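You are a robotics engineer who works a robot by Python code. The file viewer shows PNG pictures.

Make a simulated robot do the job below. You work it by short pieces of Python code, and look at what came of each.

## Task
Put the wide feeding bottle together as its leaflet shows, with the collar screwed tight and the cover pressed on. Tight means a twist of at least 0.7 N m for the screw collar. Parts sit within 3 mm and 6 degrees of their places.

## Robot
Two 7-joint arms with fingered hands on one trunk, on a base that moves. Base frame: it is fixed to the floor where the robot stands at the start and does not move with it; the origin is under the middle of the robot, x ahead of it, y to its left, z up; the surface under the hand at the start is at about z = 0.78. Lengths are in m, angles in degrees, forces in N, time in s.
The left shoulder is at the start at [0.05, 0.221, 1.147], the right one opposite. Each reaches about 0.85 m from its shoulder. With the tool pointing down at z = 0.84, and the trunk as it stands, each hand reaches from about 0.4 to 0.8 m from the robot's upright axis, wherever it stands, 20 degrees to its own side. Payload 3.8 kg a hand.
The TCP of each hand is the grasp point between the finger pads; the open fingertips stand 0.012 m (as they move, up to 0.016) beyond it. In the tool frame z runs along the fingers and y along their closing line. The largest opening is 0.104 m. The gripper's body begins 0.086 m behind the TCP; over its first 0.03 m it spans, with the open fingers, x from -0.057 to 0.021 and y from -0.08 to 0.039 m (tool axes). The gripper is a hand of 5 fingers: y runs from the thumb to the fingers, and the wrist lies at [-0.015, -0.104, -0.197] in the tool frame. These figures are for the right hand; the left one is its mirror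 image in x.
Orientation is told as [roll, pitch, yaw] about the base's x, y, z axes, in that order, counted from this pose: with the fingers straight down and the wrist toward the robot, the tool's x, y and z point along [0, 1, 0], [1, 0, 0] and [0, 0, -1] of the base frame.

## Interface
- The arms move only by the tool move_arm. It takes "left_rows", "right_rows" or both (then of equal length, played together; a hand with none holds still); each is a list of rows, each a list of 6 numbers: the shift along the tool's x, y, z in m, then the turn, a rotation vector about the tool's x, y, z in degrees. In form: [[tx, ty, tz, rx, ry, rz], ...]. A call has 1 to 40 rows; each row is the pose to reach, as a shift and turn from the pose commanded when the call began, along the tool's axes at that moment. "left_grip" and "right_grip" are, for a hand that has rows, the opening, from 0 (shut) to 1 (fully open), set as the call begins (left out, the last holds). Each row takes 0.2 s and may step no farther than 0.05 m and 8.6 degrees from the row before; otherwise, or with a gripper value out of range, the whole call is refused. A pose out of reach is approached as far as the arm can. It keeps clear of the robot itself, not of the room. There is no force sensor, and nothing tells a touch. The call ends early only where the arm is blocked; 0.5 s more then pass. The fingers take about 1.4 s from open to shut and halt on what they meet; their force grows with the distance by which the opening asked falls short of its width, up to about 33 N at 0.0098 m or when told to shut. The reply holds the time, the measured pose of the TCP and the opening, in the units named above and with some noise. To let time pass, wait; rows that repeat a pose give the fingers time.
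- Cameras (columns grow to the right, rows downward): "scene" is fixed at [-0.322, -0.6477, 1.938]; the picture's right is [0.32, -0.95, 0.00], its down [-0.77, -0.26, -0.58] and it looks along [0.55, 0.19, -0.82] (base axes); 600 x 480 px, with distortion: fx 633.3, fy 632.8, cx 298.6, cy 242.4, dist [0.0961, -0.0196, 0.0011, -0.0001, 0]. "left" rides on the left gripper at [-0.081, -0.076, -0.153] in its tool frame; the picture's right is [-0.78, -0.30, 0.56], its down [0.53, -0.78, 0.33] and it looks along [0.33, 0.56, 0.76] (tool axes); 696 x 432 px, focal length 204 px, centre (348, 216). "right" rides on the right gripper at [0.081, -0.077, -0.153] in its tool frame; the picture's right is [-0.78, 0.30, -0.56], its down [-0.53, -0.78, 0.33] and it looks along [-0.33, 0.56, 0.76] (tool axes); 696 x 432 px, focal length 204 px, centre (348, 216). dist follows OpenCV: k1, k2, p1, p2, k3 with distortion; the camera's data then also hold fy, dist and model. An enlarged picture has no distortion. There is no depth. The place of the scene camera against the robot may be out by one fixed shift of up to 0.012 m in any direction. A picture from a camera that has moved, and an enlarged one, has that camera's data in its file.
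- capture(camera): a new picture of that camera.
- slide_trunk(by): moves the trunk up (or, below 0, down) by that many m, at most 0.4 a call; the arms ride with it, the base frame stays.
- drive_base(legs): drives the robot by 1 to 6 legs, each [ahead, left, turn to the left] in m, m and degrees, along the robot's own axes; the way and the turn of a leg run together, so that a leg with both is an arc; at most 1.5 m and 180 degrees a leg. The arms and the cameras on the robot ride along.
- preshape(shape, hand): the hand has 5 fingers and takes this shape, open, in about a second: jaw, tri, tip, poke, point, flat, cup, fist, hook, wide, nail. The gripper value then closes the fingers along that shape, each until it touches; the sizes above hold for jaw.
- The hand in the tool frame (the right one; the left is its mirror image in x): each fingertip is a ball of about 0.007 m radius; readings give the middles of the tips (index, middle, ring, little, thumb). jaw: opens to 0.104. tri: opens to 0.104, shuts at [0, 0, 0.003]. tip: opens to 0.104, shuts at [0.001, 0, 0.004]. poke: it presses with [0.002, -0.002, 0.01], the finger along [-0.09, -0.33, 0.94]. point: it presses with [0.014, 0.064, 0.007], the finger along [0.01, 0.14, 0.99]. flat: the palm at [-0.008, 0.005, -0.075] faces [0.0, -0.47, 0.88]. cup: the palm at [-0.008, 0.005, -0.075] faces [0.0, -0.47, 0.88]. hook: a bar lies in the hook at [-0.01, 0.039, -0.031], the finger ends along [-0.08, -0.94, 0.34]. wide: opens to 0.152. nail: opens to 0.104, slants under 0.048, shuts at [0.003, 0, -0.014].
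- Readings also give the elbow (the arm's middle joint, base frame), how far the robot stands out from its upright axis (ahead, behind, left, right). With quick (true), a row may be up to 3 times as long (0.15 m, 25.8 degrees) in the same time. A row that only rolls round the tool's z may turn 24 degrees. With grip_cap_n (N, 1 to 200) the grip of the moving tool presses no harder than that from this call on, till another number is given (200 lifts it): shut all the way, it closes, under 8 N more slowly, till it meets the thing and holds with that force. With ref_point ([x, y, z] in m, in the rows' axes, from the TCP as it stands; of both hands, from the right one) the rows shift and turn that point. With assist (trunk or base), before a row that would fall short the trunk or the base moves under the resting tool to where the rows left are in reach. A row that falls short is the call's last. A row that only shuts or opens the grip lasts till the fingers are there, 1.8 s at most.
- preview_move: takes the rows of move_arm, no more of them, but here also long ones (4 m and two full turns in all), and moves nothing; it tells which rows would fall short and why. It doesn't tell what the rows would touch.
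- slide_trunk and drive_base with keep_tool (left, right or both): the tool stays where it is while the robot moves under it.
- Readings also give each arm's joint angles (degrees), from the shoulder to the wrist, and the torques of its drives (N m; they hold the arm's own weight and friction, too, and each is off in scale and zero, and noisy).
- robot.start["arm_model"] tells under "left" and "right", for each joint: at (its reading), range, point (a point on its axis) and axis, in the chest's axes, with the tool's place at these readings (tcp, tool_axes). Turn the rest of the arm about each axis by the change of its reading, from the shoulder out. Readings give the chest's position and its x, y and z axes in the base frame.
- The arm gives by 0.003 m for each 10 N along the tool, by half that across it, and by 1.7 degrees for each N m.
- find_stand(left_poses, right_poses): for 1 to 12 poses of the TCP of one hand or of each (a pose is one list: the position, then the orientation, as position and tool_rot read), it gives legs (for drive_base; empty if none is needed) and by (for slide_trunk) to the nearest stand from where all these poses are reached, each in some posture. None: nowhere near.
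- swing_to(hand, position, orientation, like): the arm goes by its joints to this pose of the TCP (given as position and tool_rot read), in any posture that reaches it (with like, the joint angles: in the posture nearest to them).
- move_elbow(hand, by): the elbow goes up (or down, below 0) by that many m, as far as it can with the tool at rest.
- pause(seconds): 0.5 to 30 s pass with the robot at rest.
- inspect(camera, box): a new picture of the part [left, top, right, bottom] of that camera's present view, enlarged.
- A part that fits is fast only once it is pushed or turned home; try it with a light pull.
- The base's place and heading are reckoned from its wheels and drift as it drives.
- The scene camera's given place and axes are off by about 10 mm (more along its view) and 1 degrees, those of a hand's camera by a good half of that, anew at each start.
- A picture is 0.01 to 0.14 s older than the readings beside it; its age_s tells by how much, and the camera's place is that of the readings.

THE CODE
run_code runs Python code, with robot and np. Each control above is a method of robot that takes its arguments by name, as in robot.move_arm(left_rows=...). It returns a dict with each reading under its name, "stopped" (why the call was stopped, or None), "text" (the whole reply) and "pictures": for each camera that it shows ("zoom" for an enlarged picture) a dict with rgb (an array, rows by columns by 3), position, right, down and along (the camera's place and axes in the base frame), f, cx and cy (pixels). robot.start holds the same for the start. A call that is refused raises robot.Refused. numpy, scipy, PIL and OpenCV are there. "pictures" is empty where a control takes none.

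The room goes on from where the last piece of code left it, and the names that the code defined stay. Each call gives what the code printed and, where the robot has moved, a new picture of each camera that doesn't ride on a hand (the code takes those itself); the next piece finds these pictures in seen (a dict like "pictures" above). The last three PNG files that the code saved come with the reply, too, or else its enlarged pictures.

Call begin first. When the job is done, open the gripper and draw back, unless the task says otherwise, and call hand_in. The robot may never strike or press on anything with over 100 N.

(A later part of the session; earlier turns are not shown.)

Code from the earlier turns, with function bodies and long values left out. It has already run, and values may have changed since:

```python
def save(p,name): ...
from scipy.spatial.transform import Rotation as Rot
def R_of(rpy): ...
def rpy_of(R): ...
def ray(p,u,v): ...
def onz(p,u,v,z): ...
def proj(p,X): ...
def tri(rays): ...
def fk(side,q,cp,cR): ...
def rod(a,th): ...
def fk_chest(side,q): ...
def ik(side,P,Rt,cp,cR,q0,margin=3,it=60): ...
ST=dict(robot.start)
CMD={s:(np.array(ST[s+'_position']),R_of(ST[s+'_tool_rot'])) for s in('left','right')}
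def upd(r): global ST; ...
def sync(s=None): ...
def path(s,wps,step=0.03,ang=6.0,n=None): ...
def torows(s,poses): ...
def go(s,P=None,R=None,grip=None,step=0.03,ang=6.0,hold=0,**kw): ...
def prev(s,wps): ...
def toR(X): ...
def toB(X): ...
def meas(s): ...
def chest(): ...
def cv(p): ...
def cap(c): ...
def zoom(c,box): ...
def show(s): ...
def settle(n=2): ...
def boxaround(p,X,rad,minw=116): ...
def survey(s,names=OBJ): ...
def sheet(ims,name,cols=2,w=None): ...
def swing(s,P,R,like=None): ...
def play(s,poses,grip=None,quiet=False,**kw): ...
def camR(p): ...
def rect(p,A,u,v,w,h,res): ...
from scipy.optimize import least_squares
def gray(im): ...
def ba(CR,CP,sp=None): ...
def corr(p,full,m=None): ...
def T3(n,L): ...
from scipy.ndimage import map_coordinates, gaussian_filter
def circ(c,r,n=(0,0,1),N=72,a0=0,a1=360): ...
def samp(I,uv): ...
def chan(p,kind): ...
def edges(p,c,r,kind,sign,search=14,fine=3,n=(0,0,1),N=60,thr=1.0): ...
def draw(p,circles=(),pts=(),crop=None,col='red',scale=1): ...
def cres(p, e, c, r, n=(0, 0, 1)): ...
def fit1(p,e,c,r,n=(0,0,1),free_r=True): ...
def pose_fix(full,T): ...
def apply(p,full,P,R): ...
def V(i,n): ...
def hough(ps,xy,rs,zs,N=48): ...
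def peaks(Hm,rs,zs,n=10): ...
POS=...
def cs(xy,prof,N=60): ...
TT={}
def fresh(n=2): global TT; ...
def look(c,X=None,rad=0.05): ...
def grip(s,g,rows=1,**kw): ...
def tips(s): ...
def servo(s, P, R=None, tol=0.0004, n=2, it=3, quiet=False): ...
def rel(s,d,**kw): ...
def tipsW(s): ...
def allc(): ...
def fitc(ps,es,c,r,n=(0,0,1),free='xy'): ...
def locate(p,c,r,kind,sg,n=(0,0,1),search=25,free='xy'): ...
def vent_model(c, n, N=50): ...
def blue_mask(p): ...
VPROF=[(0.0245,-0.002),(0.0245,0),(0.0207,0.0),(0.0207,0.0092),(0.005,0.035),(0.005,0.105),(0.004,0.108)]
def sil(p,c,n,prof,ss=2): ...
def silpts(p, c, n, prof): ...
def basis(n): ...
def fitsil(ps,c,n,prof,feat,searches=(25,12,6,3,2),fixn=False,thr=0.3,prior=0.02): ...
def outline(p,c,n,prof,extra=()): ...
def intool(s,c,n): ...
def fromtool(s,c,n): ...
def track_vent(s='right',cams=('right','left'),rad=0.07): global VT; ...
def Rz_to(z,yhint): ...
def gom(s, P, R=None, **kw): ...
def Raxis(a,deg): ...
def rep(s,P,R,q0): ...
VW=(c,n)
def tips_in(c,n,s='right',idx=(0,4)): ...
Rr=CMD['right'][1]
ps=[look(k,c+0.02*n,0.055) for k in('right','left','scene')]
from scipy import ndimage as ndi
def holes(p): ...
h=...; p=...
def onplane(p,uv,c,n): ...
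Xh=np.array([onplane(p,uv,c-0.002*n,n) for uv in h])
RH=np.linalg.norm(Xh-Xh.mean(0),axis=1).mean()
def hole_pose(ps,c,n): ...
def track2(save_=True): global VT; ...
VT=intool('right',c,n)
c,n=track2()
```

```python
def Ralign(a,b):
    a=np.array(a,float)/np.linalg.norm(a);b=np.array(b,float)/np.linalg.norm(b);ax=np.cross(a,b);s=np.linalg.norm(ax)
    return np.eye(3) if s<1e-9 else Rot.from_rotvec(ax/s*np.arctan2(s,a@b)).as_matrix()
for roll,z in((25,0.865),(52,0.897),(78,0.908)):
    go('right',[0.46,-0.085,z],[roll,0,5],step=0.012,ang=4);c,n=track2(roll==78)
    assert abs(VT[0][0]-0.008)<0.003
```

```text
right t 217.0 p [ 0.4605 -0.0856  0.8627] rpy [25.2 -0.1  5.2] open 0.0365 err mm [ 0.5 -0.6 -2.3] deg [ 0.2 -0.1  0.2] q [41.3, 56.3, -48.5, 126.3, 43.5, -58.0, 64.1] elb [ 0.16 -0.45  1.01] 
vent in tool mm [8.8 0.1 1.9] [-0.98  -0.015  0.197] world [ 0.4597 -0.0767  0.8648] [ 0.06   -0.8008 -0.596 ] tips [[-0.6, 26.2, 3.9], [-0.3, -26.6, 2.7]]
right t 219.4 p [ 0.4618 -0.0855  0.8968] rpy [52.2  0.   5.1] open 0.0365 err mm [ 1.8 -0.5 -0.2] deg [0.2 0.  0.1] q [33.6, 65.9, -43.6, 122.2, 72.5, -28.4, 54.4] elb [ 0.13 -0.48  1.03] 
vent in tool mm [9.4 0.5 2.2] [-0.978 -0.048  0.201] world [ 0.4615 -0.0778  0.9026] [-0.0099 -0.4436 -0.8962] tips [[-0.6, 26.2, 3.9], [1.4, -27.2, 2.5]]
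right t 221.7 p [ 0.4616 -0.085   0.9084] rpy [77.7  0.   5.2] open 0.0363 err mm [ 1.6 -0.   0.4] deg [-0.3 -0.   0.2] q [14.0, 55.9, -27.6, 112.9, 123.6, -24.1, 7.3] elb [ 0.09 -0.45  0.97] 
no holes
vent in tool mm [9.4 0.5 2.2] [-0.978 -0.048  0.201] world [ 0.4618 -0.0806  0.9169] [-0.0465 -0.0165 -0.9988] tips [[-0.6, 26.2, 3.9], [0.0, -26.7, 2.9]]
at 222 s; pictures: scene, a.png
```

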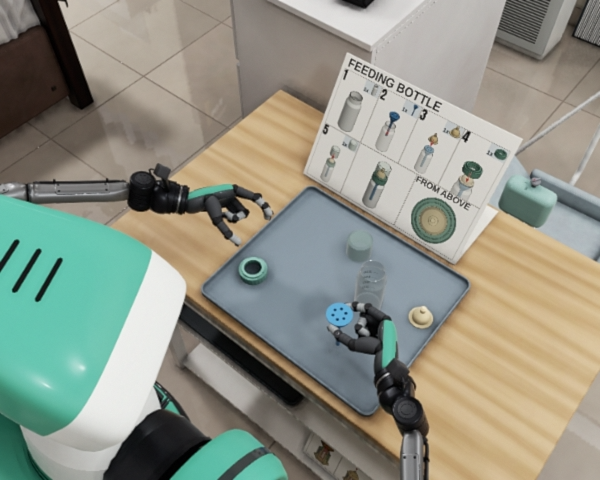

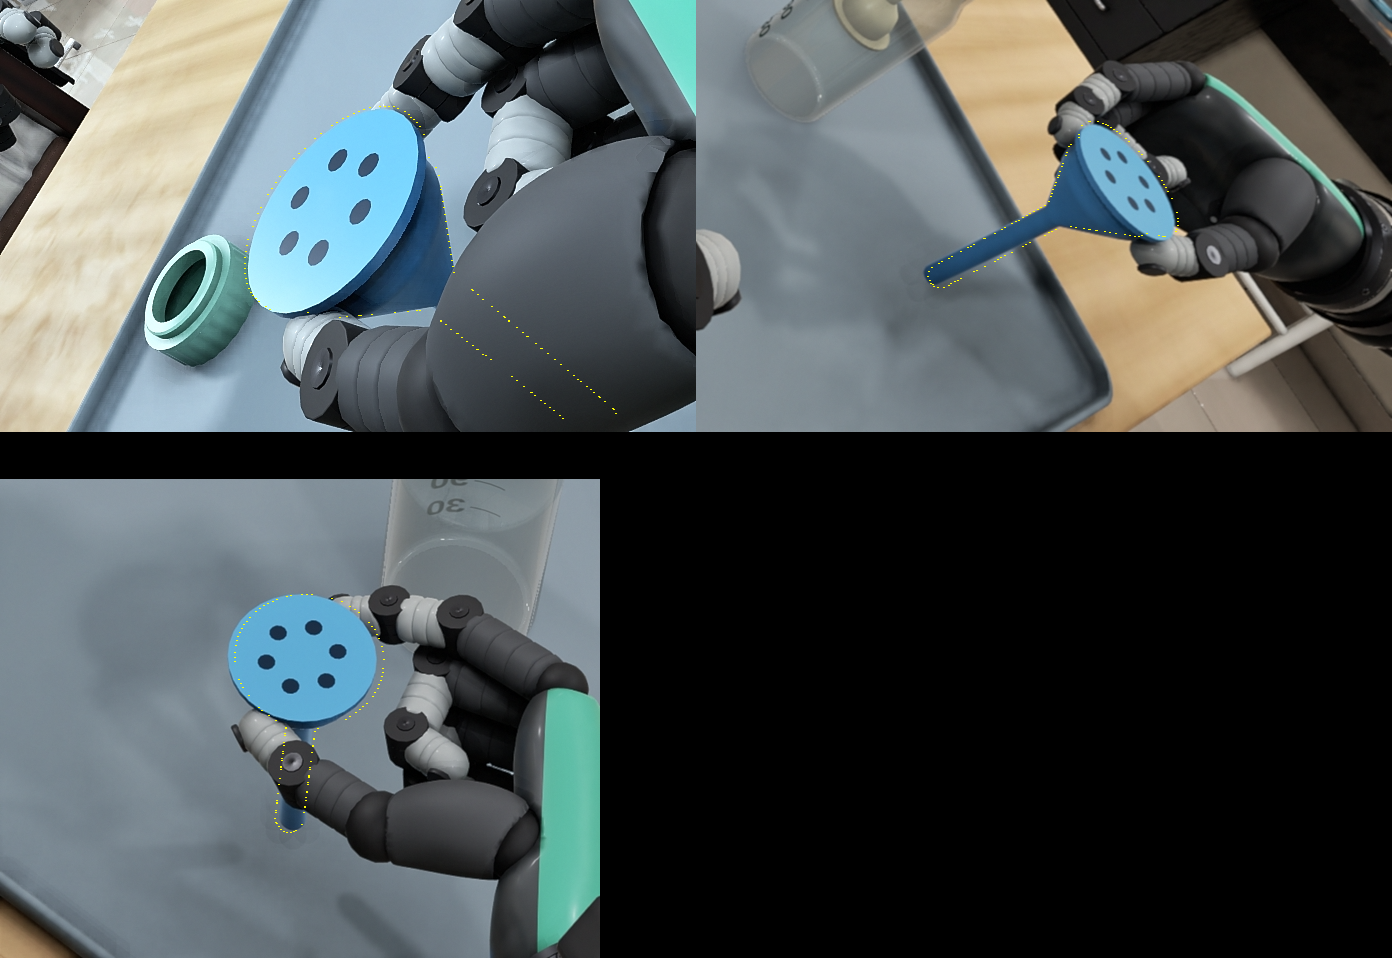

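```python
def ridge_bottle(ps,xy,z=0.9124,r=0.024,span=0.004):
    best=None
    for st_,sp_ in((0.001,span),(0.00025,0.001)):
        c0=xy.copy() if best is None else best[1]
        for dx in np.arange(-sp_,sp_+1e-9,st_):
            for dy in np.arange(-sp_,sp_+1e-9,st_):
                q=c0+[dx,dy];s=0
                for p in ps:
                    if 'G' not in p: p['G']=np.gradient(gaussian_filter(p['rgb'].astype(float).mean(2),0.8))
                    uv=proj(p,circ([*q,z],r,N=72));t=np.roll(uv,-1,0)-np.roll(uv,1,0);t/=np.linalg.norm(t,axis=1)[:,None]
                    s+=np.sqrt(np.abs(samp(p['G'][1],uv)*t[:,1]-samp(p['G'][0],uv)*t[:,0])).mean()
                if best is None or s>best[0]: best=(s,q)
    return best[1]
c,n,ps=track_vent('right',('left','right'))
bx=POS['bottle'];pb=look('scene',[*bx,0.87],0.07);print('bottle by scene',ridge_bottle([pb],bx),bx)
Ri=Ralign(n,[0,0,-1])@TT['right'][1];print(rpy_of(Ri))
def tcp_for(cw,R,ct): return np.array(cw)-R@ct
go('right',[0.47,-0.085,1.035],Ri,step=0.02)
go('right',tcp_for([*bx,1.04],Ri,VT[0]),Ri,step=0.015);fresh(2)
c,n,ps=track_vent('right',('left','right'))
bp=cs(bx,[(0.0242,0.9124),(0.0295,0.788)])
sheet([outline(p,c,n,VPROF,bp) for p in(look('left',[*bx,0.95],0.11),look('scene',[*bx,0.95],0.11),look('right',[*bx,0.98],0.1))],'a.png')
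```

```text
fit c [ 0.4611 -0.08    0.9158] n [-0.016  -0.0217 -0.9996] res 0.1 [85, 35]
in tool (array([ 0.0085, -0.0001,  0.0031]), array([-0.981 , -0.0179,  0.1933]))
bottle by scene [ 0.5792 -0.0674] [ 0.5794 -0.0681]
[78.8533 -1.0252  5.1897]
right t 224.1 p [ 0.4699 -0.0846  1.0357] rpy [79.  -1.   5.2] open 0.0363 err mm [-0.1  0.4  0.7] deg [0.1 0.  0. ] q [31.3, 68.5, -31.7, 122.3, 120.9, -20.4, 30.6] elb [ 0.12 -0.49  1.04] 
right t 226.2 p [ 0.5804 -0.0719  1.0326] rpy [79.1 -1.2  5.1] open 0.0362 err mm [0.3 0.9 0.3] deg [ 0.3 -0.2 -0.1] q [49.8, 48.5, -40.5, 96.6, 115.2, -32.3, 29.0] elb [ 0.2  -0.43  1.  ] 
fit c [ 0.5803 -0.0677  1.0404] n [ 0.0181 -0.0525 -0.9985] res 0.21 [96, 43]
in tool (array([0.0085, 0.0004, 0.0025]), array([-0.9907, -0.0075,  0.1359]))
at 227 s; pictures: scene, a.png
```

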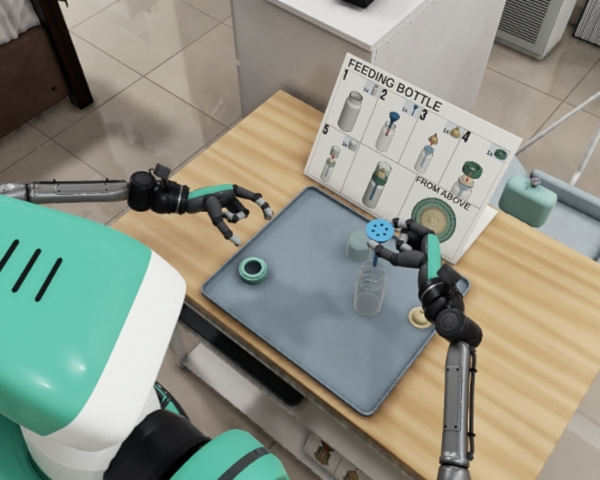

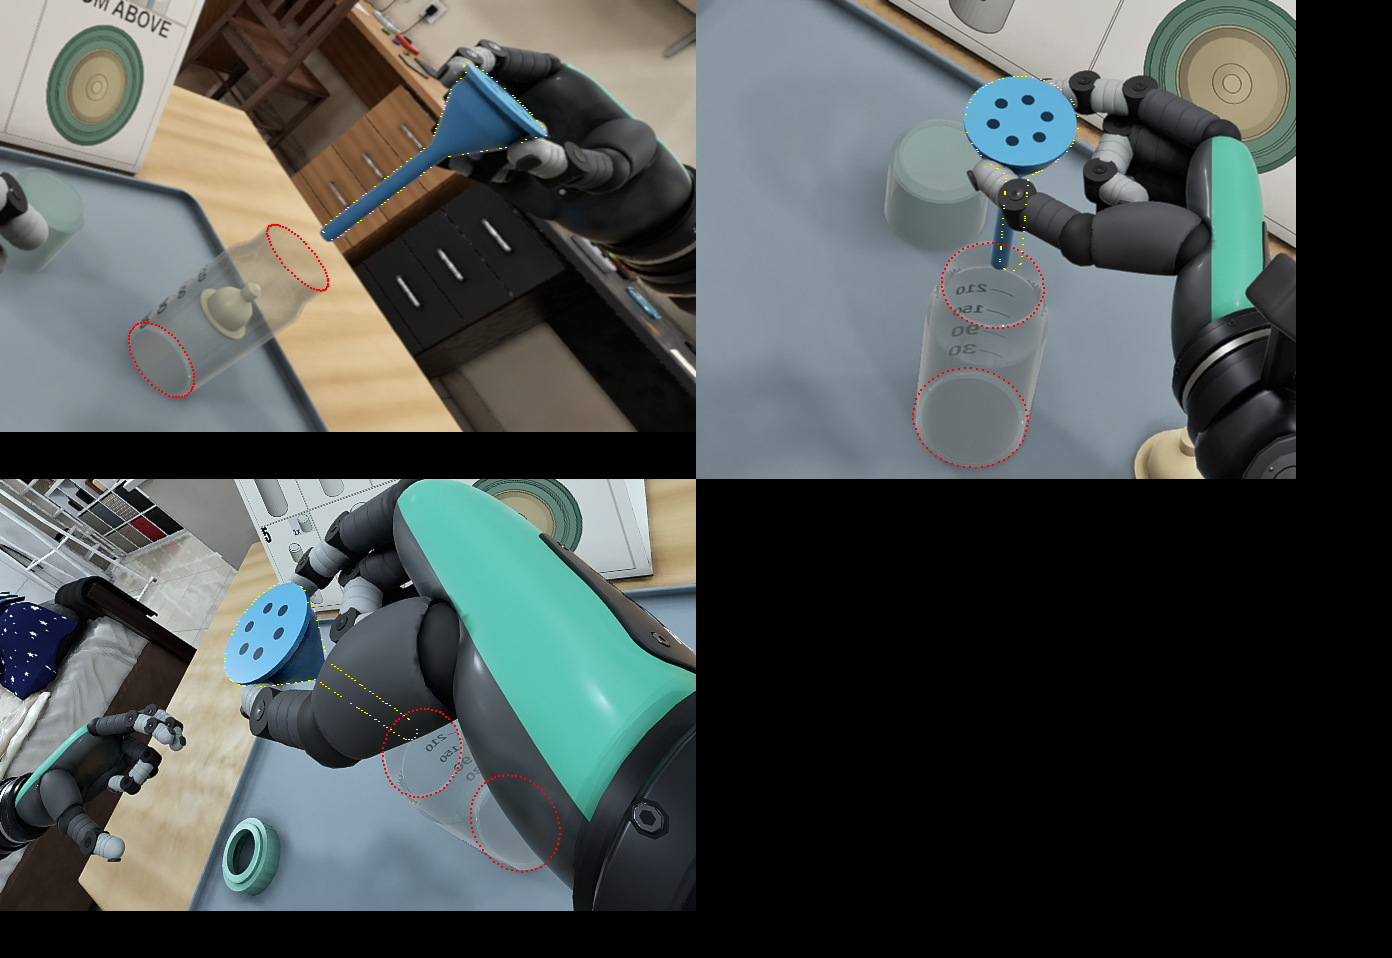

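```python
go('right',CMD['right'][0]+[0,0,-0.097],None,step=0.012);fresh(2)
def flange_center():
    out=[]
    for k in('scene','right','left'):
        p=look(k,[*bx,0.925],0.06);out.append(p)
    return out
ps=flange_center();c,n=fromtool('right',*VT)
c,n=fitsil([ps[0],ps[2],ps[1]],c,[0,0,-1],VPROF,blue_mask,searches=(8,4,3,2))
sheet([outline(p,c,n,VPROF,bp) for p in ps],'a.png')
```

```text
right t 229.6 p [ 0.5823 -0.0731  0.9359] rpy [79.1 -1.2  5.1] open 0.0362 err mm [ 2.2 -0.4  0.6] deg [ 0.3 -0.2 -0.1] q [38.6, 40.5, -35.6, 88.2, 118.9, -34.5, 11.0] elb [ 0.19 -0.4   0.95] 
fit c [ 0.5812 -0.0677  0.9435] n [-0.0005 -0.0144 -0.9999] res 0.21 [64, 103, 46]
at 231 s; pictures: scene, a.png
```

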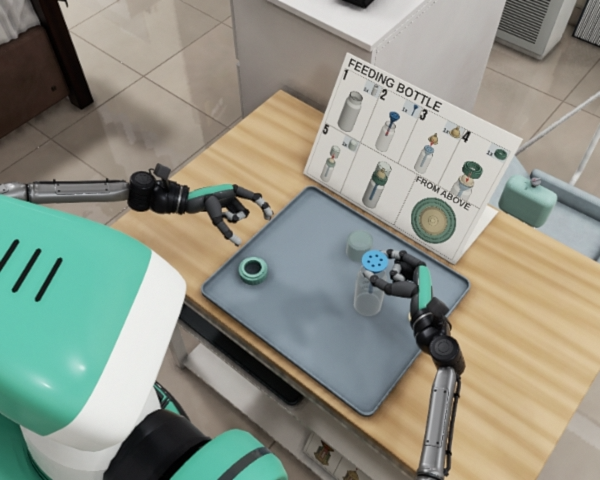

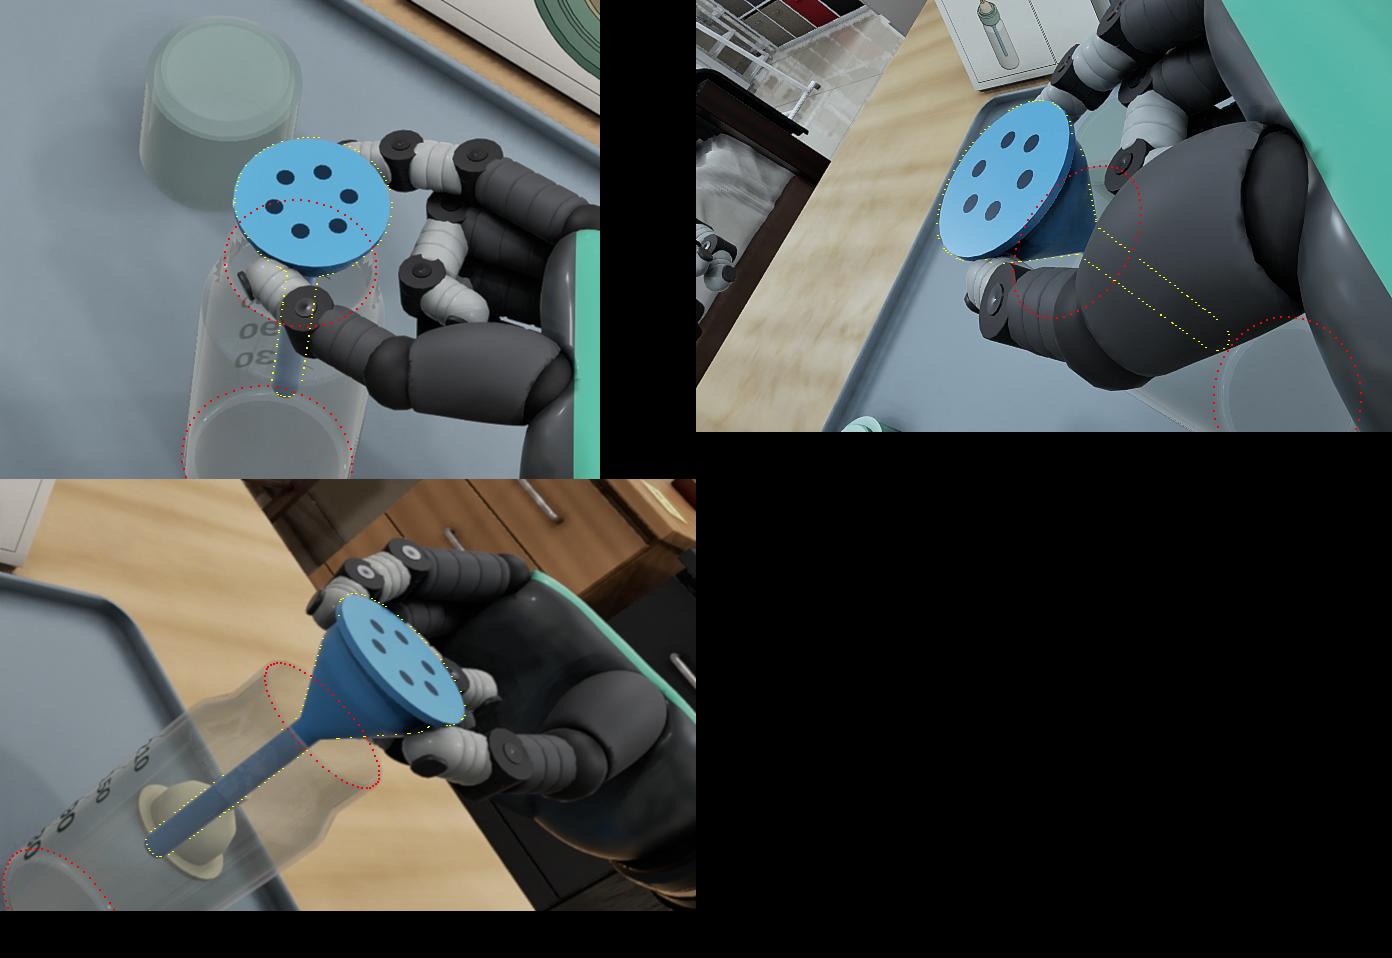

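```python
go('right',CMD['right'][0]+[-0.0017,-0.0003,-0.0125],None,step=0.005);fresh(1)
p0=look('left',[*bx,0.91],0.07)
grip('right',0.58);fresh(2)
ps=[look(k,[*bx,0.90],0.075) for k in('scene','left','right')]
c,n=np.array([*bx,0.9124]),np.array([0,0,-1.])
sheet([draw(p0,bp)]+[outline(p,c,n,VPROF,bp) for p in ps],'a.png')
```

```text
right t 231.6 p [ 0.5809 -0.0737  0.9222] rpy [79.1 -1.2  5.1] open 0.0362 err mm [ 2.5 -0.6 -0.6] deg [ 0.3 -0.2 -0.1] q [37.2, 39.6, -34.8, 87.1, 119.4, -34.9, 8.7] elb [ 0.19 -0.39  0.95]
at 235 s; pictures: scene, a.png
```

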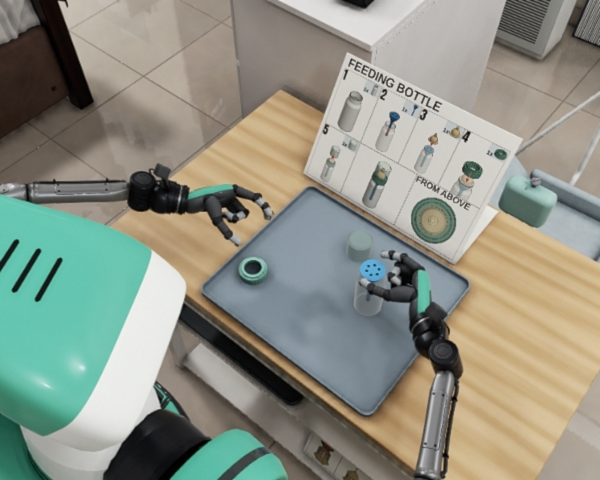

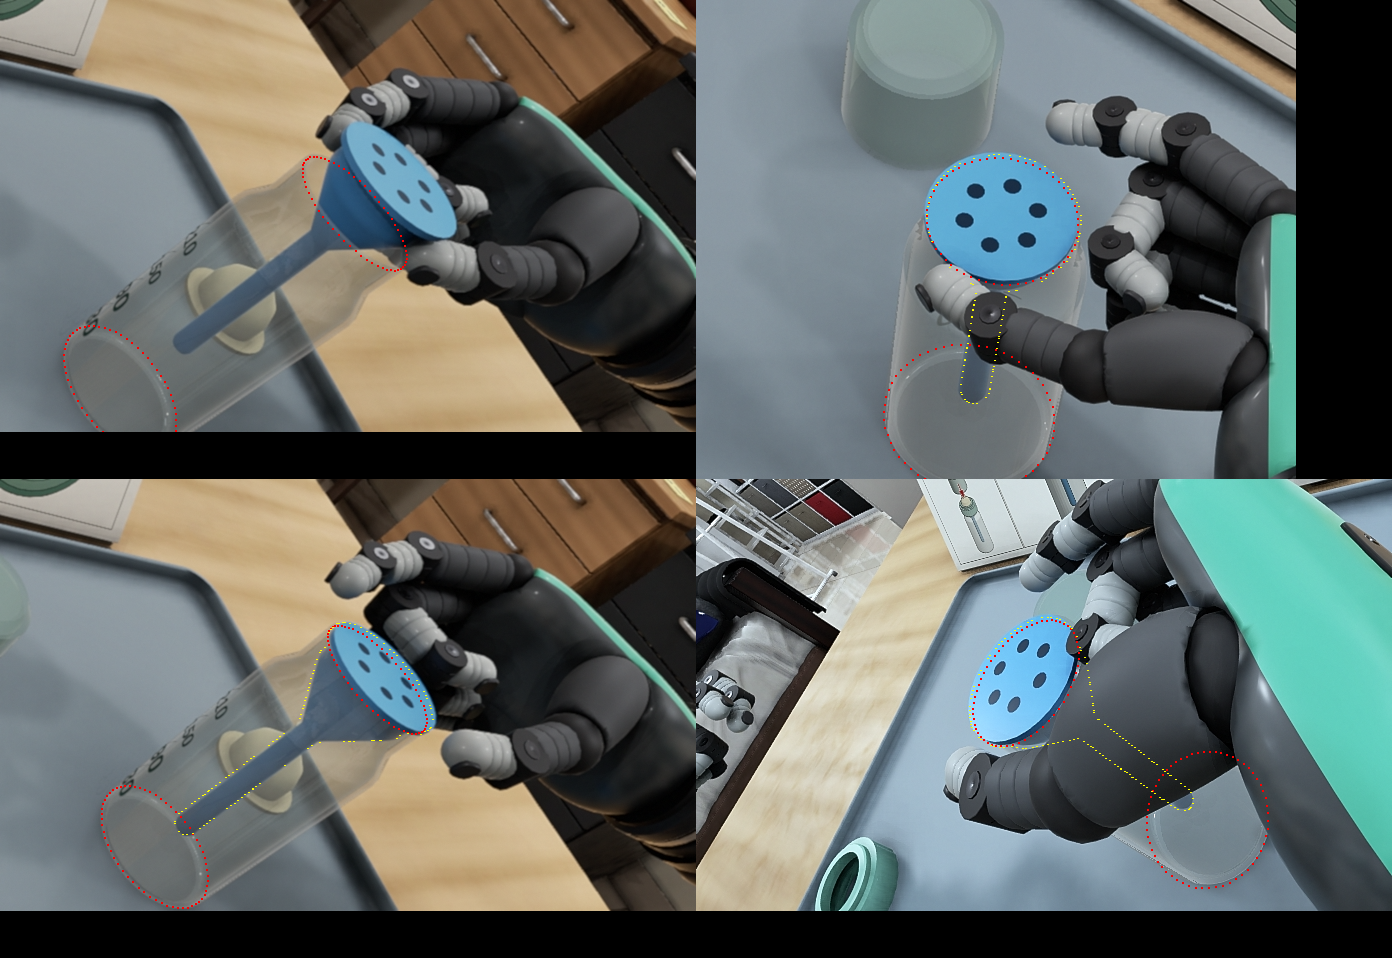

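```python
go('right',CMD['right'][0]+[0.003,-0.06,0.015],None,step=0.012,grip=0.7)
go('right',[0.58,-0.2,0.97],[15,0,35]);upd(robot.preshape(shape='tri',hand='right'));fresh(3)
ps=[look(k,[*bx,0.88],0.07) for k in('scene','left','right')]
c,n=fitsil(ps,[*bx,0.9124],[0,0,-1],VPROF,blue_mask,searches=(8,4,3,2))
for p in ps:
    h=holes(p)
    if len(h)==6: print(p['cam'],np.mean([onz(p,*uv,0.9146) for uv in h],0))
tx=POS['teat'];pt=look('right',[*tx,0.8],0.04);locate(pt,[*tx,0.7872],0.0244,'gray',-1)
TPROF=[(0.0245,0),(0.0245,0.0025),(0.018,0.0025),(0.018,0.010),(0.0165,0.018),(0.012,0.025),(0.006,0.028),(0.0065,0.038),(0.003,0.042)]
sheet([outline(p,c,n,VPROF,bp) for p in ps]+[outline(pt,np.array([*tx,0.7847]),np.array([0,0,1.]),TPROF)],'a.png')
```

```text
right t 236.3 p [ 0.5805 -0.1325  0.9377] rpy [79.1 -1.2  5.1] open 0.0746 err mm [-0.9  0.6 -0.1] deg [ 0.3 -0.2 -0.1] q [36.4, 44.5, -30.1, 85.1, 125.5, -41.5, 5.5] elb [ 0.18 -0.41  0.96] 
right t 239.2 p [ 0.5802 -0.1996  0.9694] rpy [15.   0.2 35. ] open 0.0746 err mm [ 0.2  0.4 -0.6] deg [-0.1  0.2  0. ] q [70.9, 50.4, -48.9, 86.4, 88.7, -72.1, -3.2] elb [ 0.24 -0.43  1.07] 
fit c [ 0.5789 -0.0675  0.9136] n [-0.0027 -0.0003 -1.    ] res 0.16 [100, 90, 67]
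scene [ 0.5795 -0.0671  0.9146]
right [ 0.5797 -0.0666  0.9146]
right [ 0.6246 -0.1691  0.7872] 0.0244 [0. 0. 1.] res 0.08 pts 60
at 242 s; pictures: scene, a.png
```

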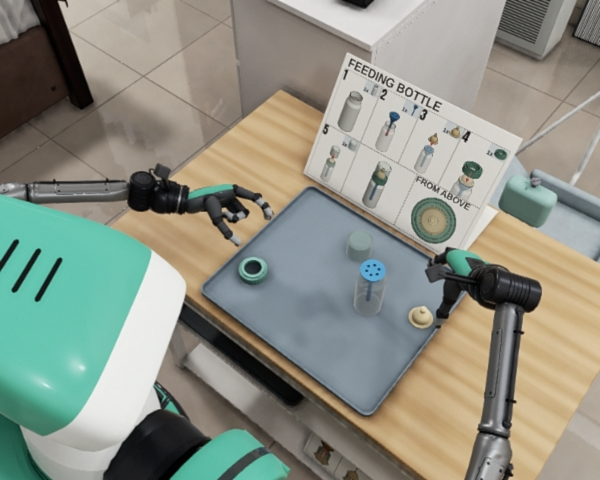

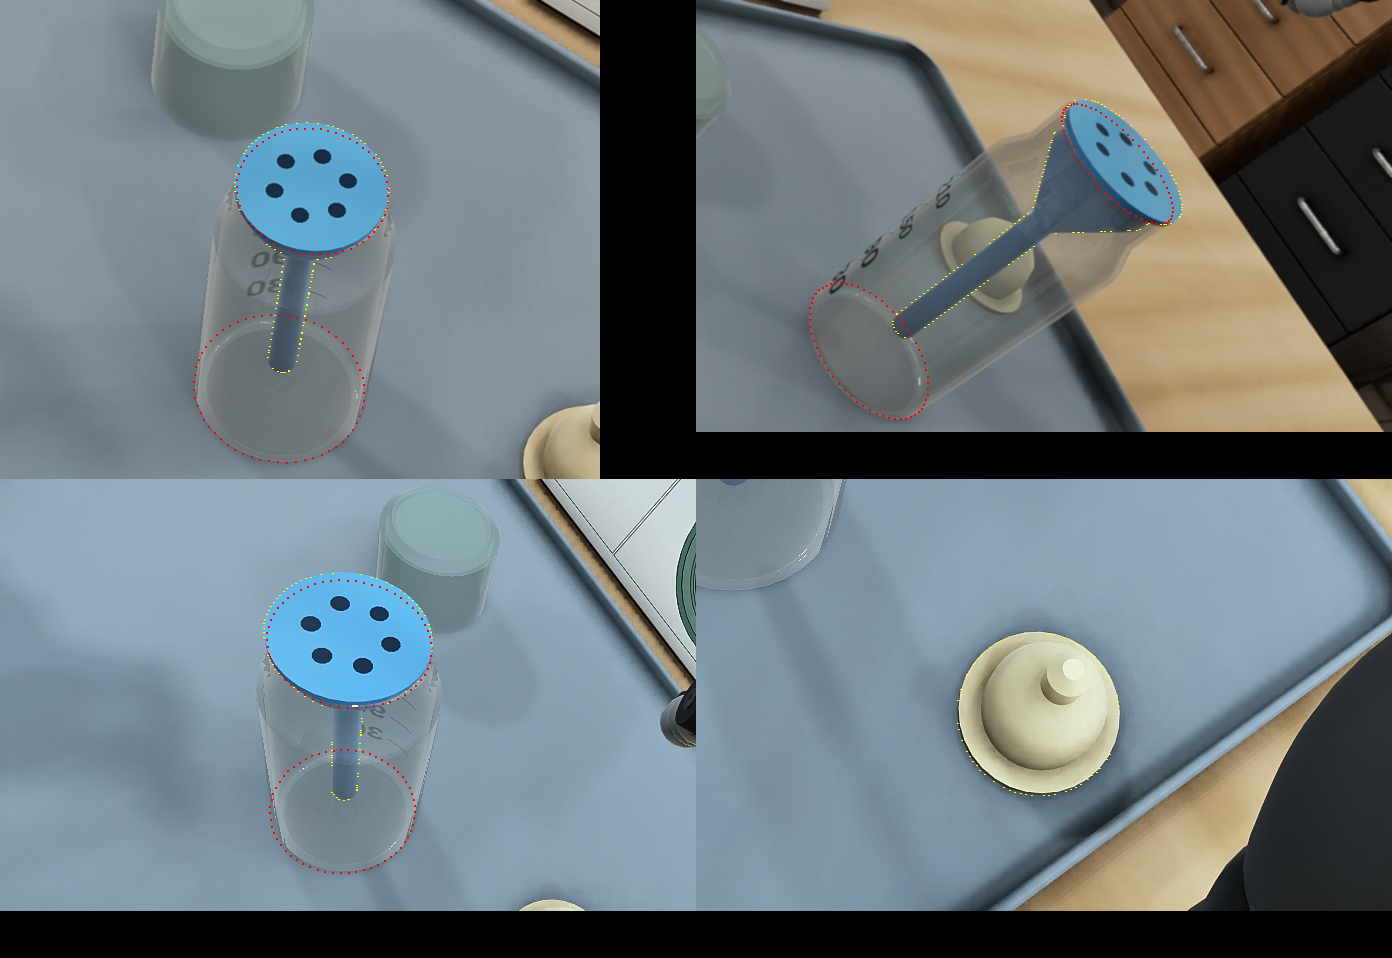

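```python
tx=np.array([0.6245,-0.1692]);Rt=R_of([0,0,35])
go('right',[*tx,0.95],Rt,grip=0.5)
go('right',[*tx,0.86],Rt,step=0.02);fresh(3)
pt=look('right',[*tx,0.8],0.045);c,e=locate(pt,[*tx,0.7872],0.0244,'gray',-1)
up=np.array([0,0,1.]);print('in tool',intool('right',c,up))
sheet([outline(p,np.array([*tx,0.7847]),up,TPROF,[tipsW('right')]) for p in(pt,look('left',[*tx,0.82],0.07),look('scene',[*tx,0.85],0.12))],'a.png')
```

```text
right t 243.3 p [ 0.6259 -0.1684  0.9476] rpy [-0.2  0.2 35.2] open 0.0521 err mm [ 1.4  0.8 -2.4] deg [-0.3  0.   0.2] q [75.3, 42.0, -55.9, 83.9, 71.1, -68.6, -1.1] elb [ 0.27 -0.4   1.07] 
right t 245.4 p [ 0.6256 -0.1692  0.8618] rpy [-0.2  0.3 35.2] open 0.0521 err mm [1.1 0.  1.8] deg [-0.3  0.1  0.2] q [67.9, 41.8, -59.4, 81.8, 68.1, -58.6, -2.7] elb [ 0.26 -0.4   1.04] 
right [ 0.6242 -0.169   0.7872] 0.0244 [0. 0. 1.] res 0.11 pts 55
in tool (array([ 0.0017, -0.0008,  0.0748]), array([-0.0035, -0.0017, -1.    ]))
at 247 s; pictures: scene, a.png
```

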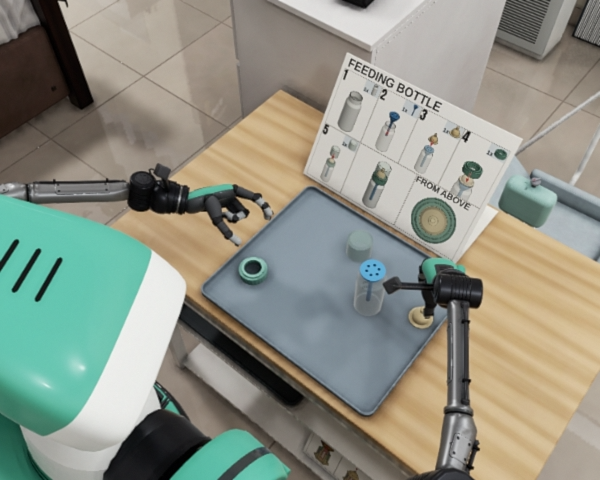

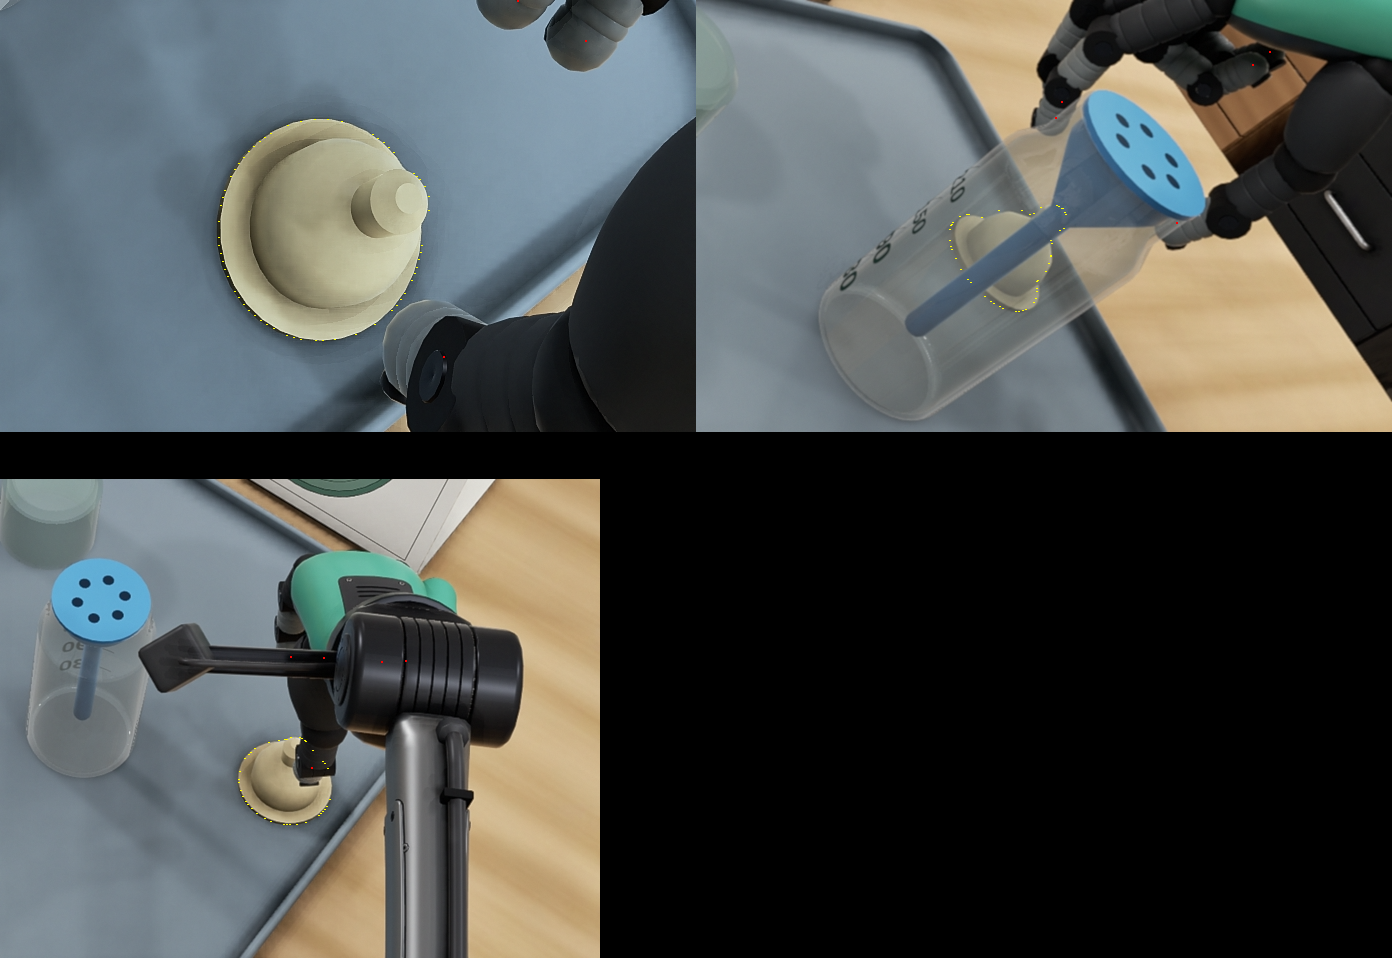

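```python
go('right',np.array([*tx,0.8012])+Rt@np.array([0.001,-0.0012,0]),Rt,step=0.012);fresh(2)
pt=look('right',[*tx,0.8],0.045);c,e=locate(pt,[*tx,0.7872],0.0244,'gray',-1);print('in tool',intool('right',c,up))
grip('right',0.42);grip('right',0.0,grip_cap_n=5);fresh(1);print(ST['right_opening'],(tips('right')*1000).round(1).tolist())
p1=look('right',[*tx,0.8],0.045)
rel('right',[0,0,0.015],step=0.005);fresh(2);print(ST['right_opening'],(tips('right')*1000).round(1).tolist())
p2=look('right',[*tx,0.815],0.045)
sheet([outline(pt,np.array([*tx,0.7847]),up,TPROF),outline(p1,np.array([*tx,0.7847]),up,TPROF),outline(p2,np.array([*tx,0.7997]),up,TPROF),look('left',[*tx,0.82],0.05)['rgb']],'a.png')
```

```text
right t 248.3 p [ 0.6233 -0.1681  0.8029] rpy [-0.1  0.2 35.1] open 0.0521 err mm [0.3 1.  1.7] deg [-0.2  0.1  0.1] q [63.0, 40.1, -60.4, 78.2, 66.1, -52.6, -4.9] elb [ 0.25 -0.39  1.01] 
right [ 0.6243 -0.169   0.7872] 0.0244 [0. 0. 1.] res 0.08 pts 42
in tool (array([-0.0013,  0.0003,  0.016 ]), array([-0.0035, -0.0017, -1.    ]))
0.0261 [[7.8, 18.6, 3.2], [-9.5, 19.8, 4.0], [-25.8, -5.6, -62.9], [-36.9, -6.8, -69.1], [-0.2, -23.4, 3.3]]
right t 253.4 p [ 0.624  -0.1687  0.8149] rpy [-0.3  0.2 35.1] open 0.0261 err mm [ 1.   0.3 -1.3] deg [-0.4 -0.   0.1] q [63.9, 40.7, -59.8, 79.5, 66.3, -54.1, -4.3] elb [ 0.25 -0.39  1.02] 
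0.0261 [[7.8, 18.6, 3.2], [-9.5, 19.8, 4.0], [-25.6, -5.9, -63.7], [-36.9, -5.1, -69.6], [0.9, -23.5, 3.1]]
at 254 s; pictures: scene, a.png
```

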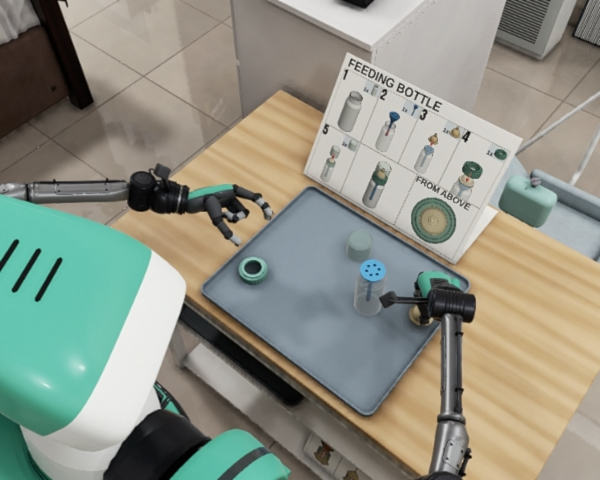

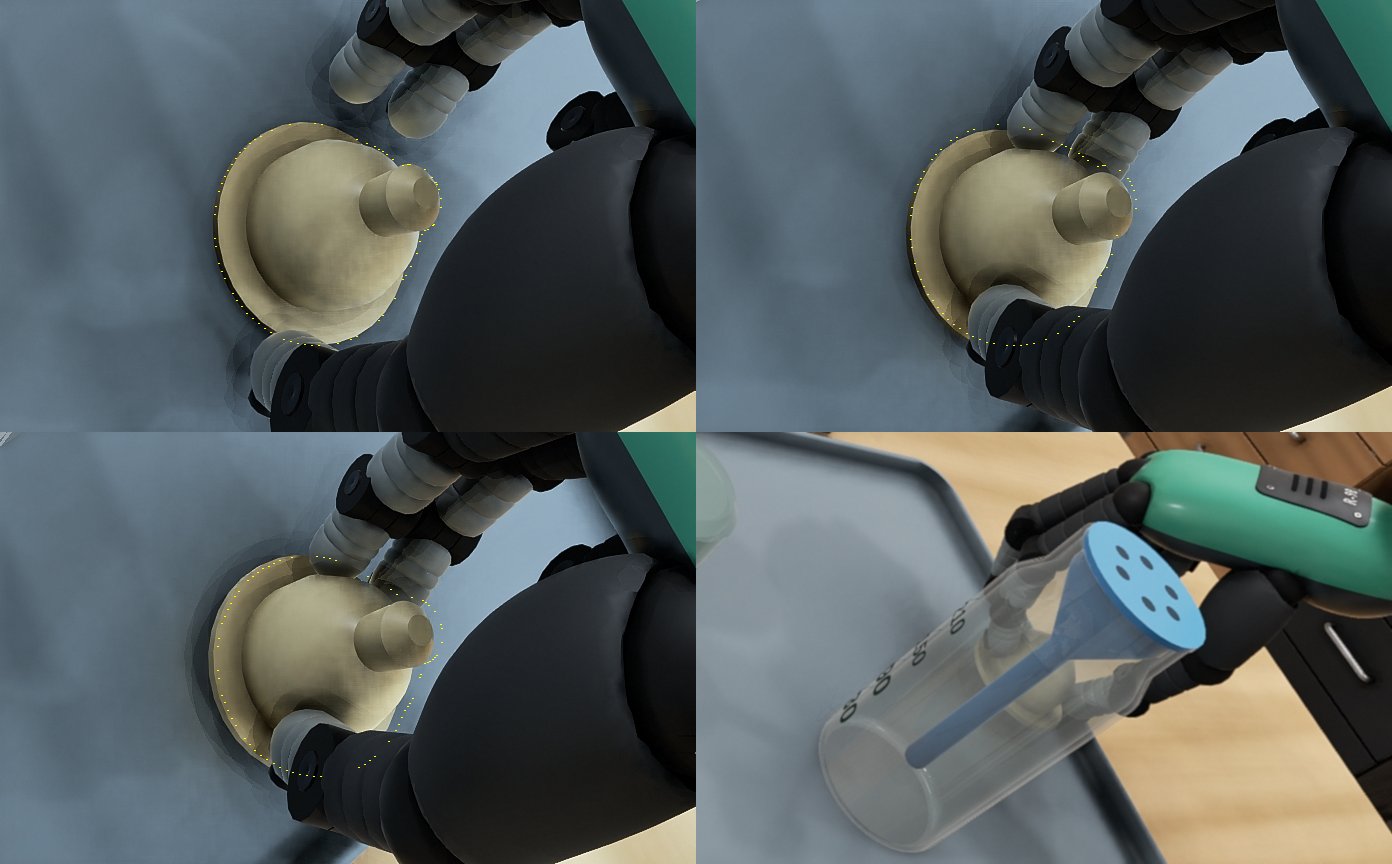

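```python
vtop=np.array([0.5792,-0.0675,0.9153])
go('right',[*CMD['right'][0][:2],0.955],None,step=0.02)
go('right',[vtop[0],vtop[1],0.955],None,step=0.015)
rel('right',[0,0,-0.012],step=0.006);fresh(3)
def yel(p):
    f=p['rgb'].astype(float);return (f[...,0]-f[...,2])/(f[...,2]+f[...,0]+10)
c0,n0=fromtool('right',np.array([0,-0.001,0.017]),np.array([0,0,-1.]))
ps=[look(k,c0,0.045) for k in('right','left','scene')]
sheet([outline(p,c0,n0,TPROF,[circ(vtop,0.0245)]) for p in ps],'a.png')
```

```text
right t 256.4 p [ 0.6235 -0.1694  0.954 ] rpy [-0.2  0.1 35.2] open 0.0261 err mm [ 0.5 -0.3 -1. ] deg [-0.2 -0.   0.2] q [76.0, 42.6, -55.9, 84.8, 71.5, -69.2, -0.5] elb [ 0.27 -0.4   1.07] 
right t 258.4 p [ 0.5782 -0.0679  0.9541] rpy [-0.3  0.2 35. ] open 0.0261 err mm [-1.  -0.4 -0.9] deg [-0.4 -0.   0. ] q [76.2, 36.3, -60.3, 95.7, 62.5, -71.9, 17.1] elb [ 0.29 -0.37  1.06] 
right t 259.4 p [ 0.5797 -0.0695  0.9429] rpy [-0.2  0.3 35.1] open 0.0262 err mm [ 0.5 -2.  -0.1] deg [-0.3  0.1  0.1] q [74.9, 36.5, -60.6, 95.7, 61.6, -70.7, 17.0] elb [ 0.28 -0.37  1.06]
at 261 s; pictures: scene, a.png
```

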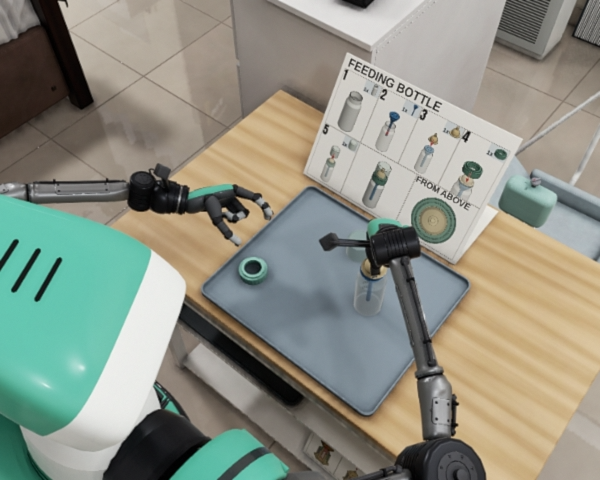

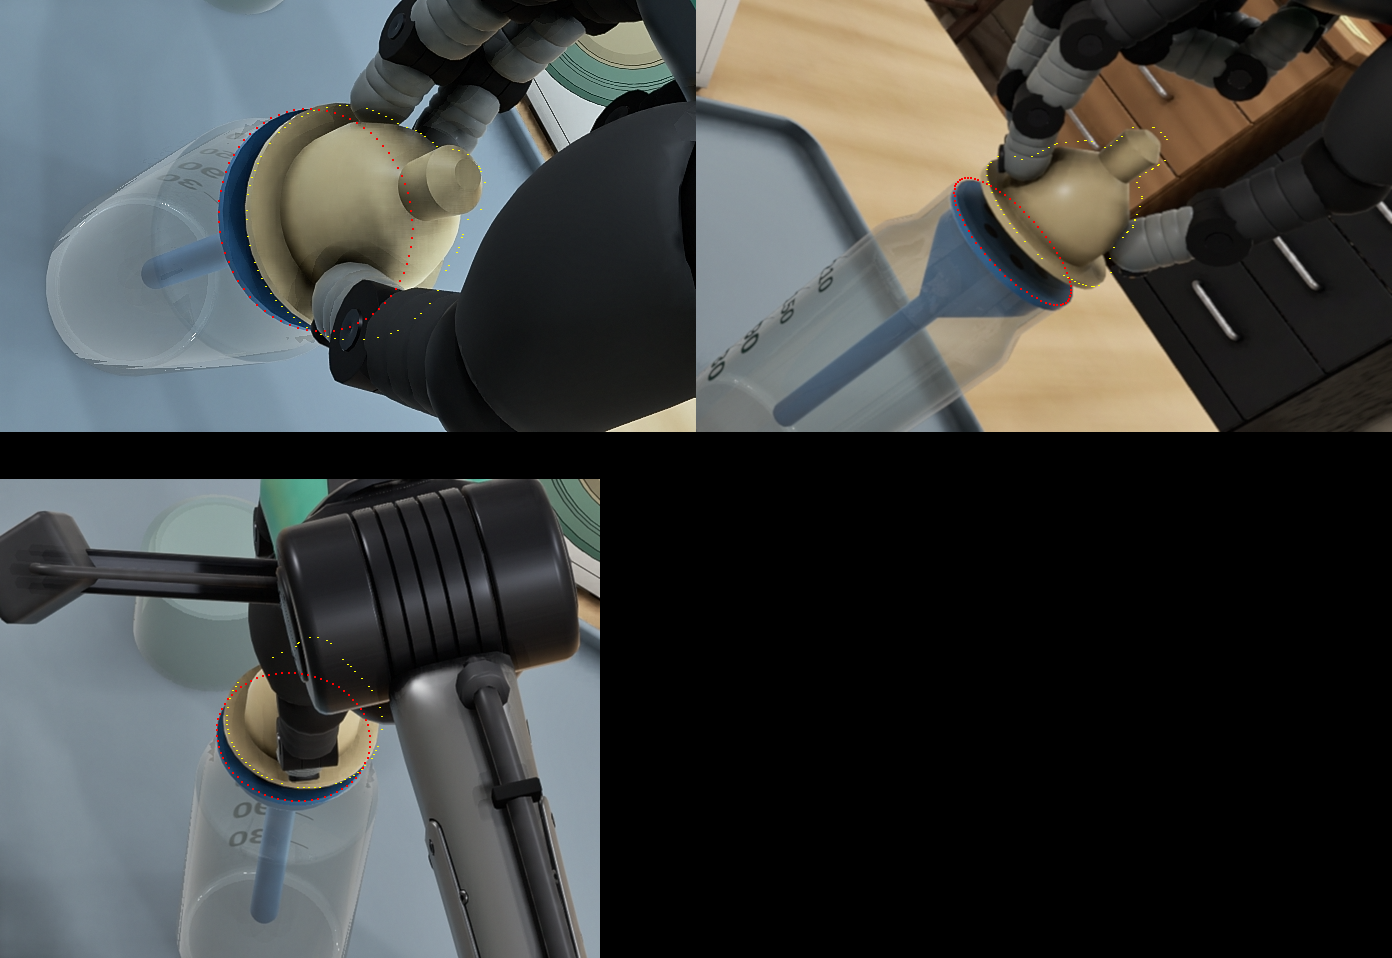

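```python
def register(p,c,n,prof,feat,searches=(8,4,2),thr=0.3):
    # shift the camera across its view so that the known model matches
    q=dict(p);F=gaussian_filter(feat(p),0.8);w=c-p['position'];B=basis(w/np.linalg.norm(w))
    for sr in searches:
        P,uv,nn=silpts(q,c,n,prof);ss=np.arange(-sr,sr+.01,0.25)
        G=np.array([samp(F,uv+(s-1)*nn)-samp(F,uv+(s+1)*nn) for s in ss]);j=G.argmax(0);gm=G.max(0)
        ok=(j>0)&(j<len(ss)-1)&(gm>thr*np.percentile(gm,80));X=c+P[ok]@basis(n).T;e=(uv+ss[j][:,None]*nn)[ok];nn=nn[ok]
        o=least_squares(lambda x:np.r_[((proj(q,X+B[:,:2]@x/1000)-e)*nn).sum(1),x*0.3],[0,0],loss='cauchy',f_scale=max(0.7,sr*0.3))
        q['position']=q['position']-B[:,:2]@o.x/1000
    print(p['cam'],'shift mm',((q['position']-p['position'])*1000).round(1),ok.sum());return q
vc=vtop-[0,0,0.002];dn=-up
pr=[register(p,vc,dn,VPROF,blue_mask) for p in ps]
TPROF=[(0.0245,0),(0.0245,0.0025),(0.018,0.0025),(0.0178,0.010),(0.0162,0.019),(0.0095,0.0262),(0.006,0.028),(0.0065,0.038),(0.003,0.042)]
c1,n1=fitsil(pr,c0,n0,TPROF,yel,searches=(10,6,3,2));print('offset mm',((c1-vtop)*1000).round(1))
sheet([outline(p,c1,n1,TPROF,[circ(vtop,0.0245)]) for p in pr],'a.png')
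```

```text
right shift mm [-0.5  0.2 -0.3] 59
left shift mm [ 0.3  0.3 -0.3] 97
scene shift mm [-0.6 -0.5 -0.5] 73
fit c [ 0.5796 -0.0692  0.9228] n [0.0385 0.0011 0.9993] res 0.06 [38, 19, 23]
offset mm [ 0.4 -1.7  7.5]
at 261 s; pictures: a.png
```

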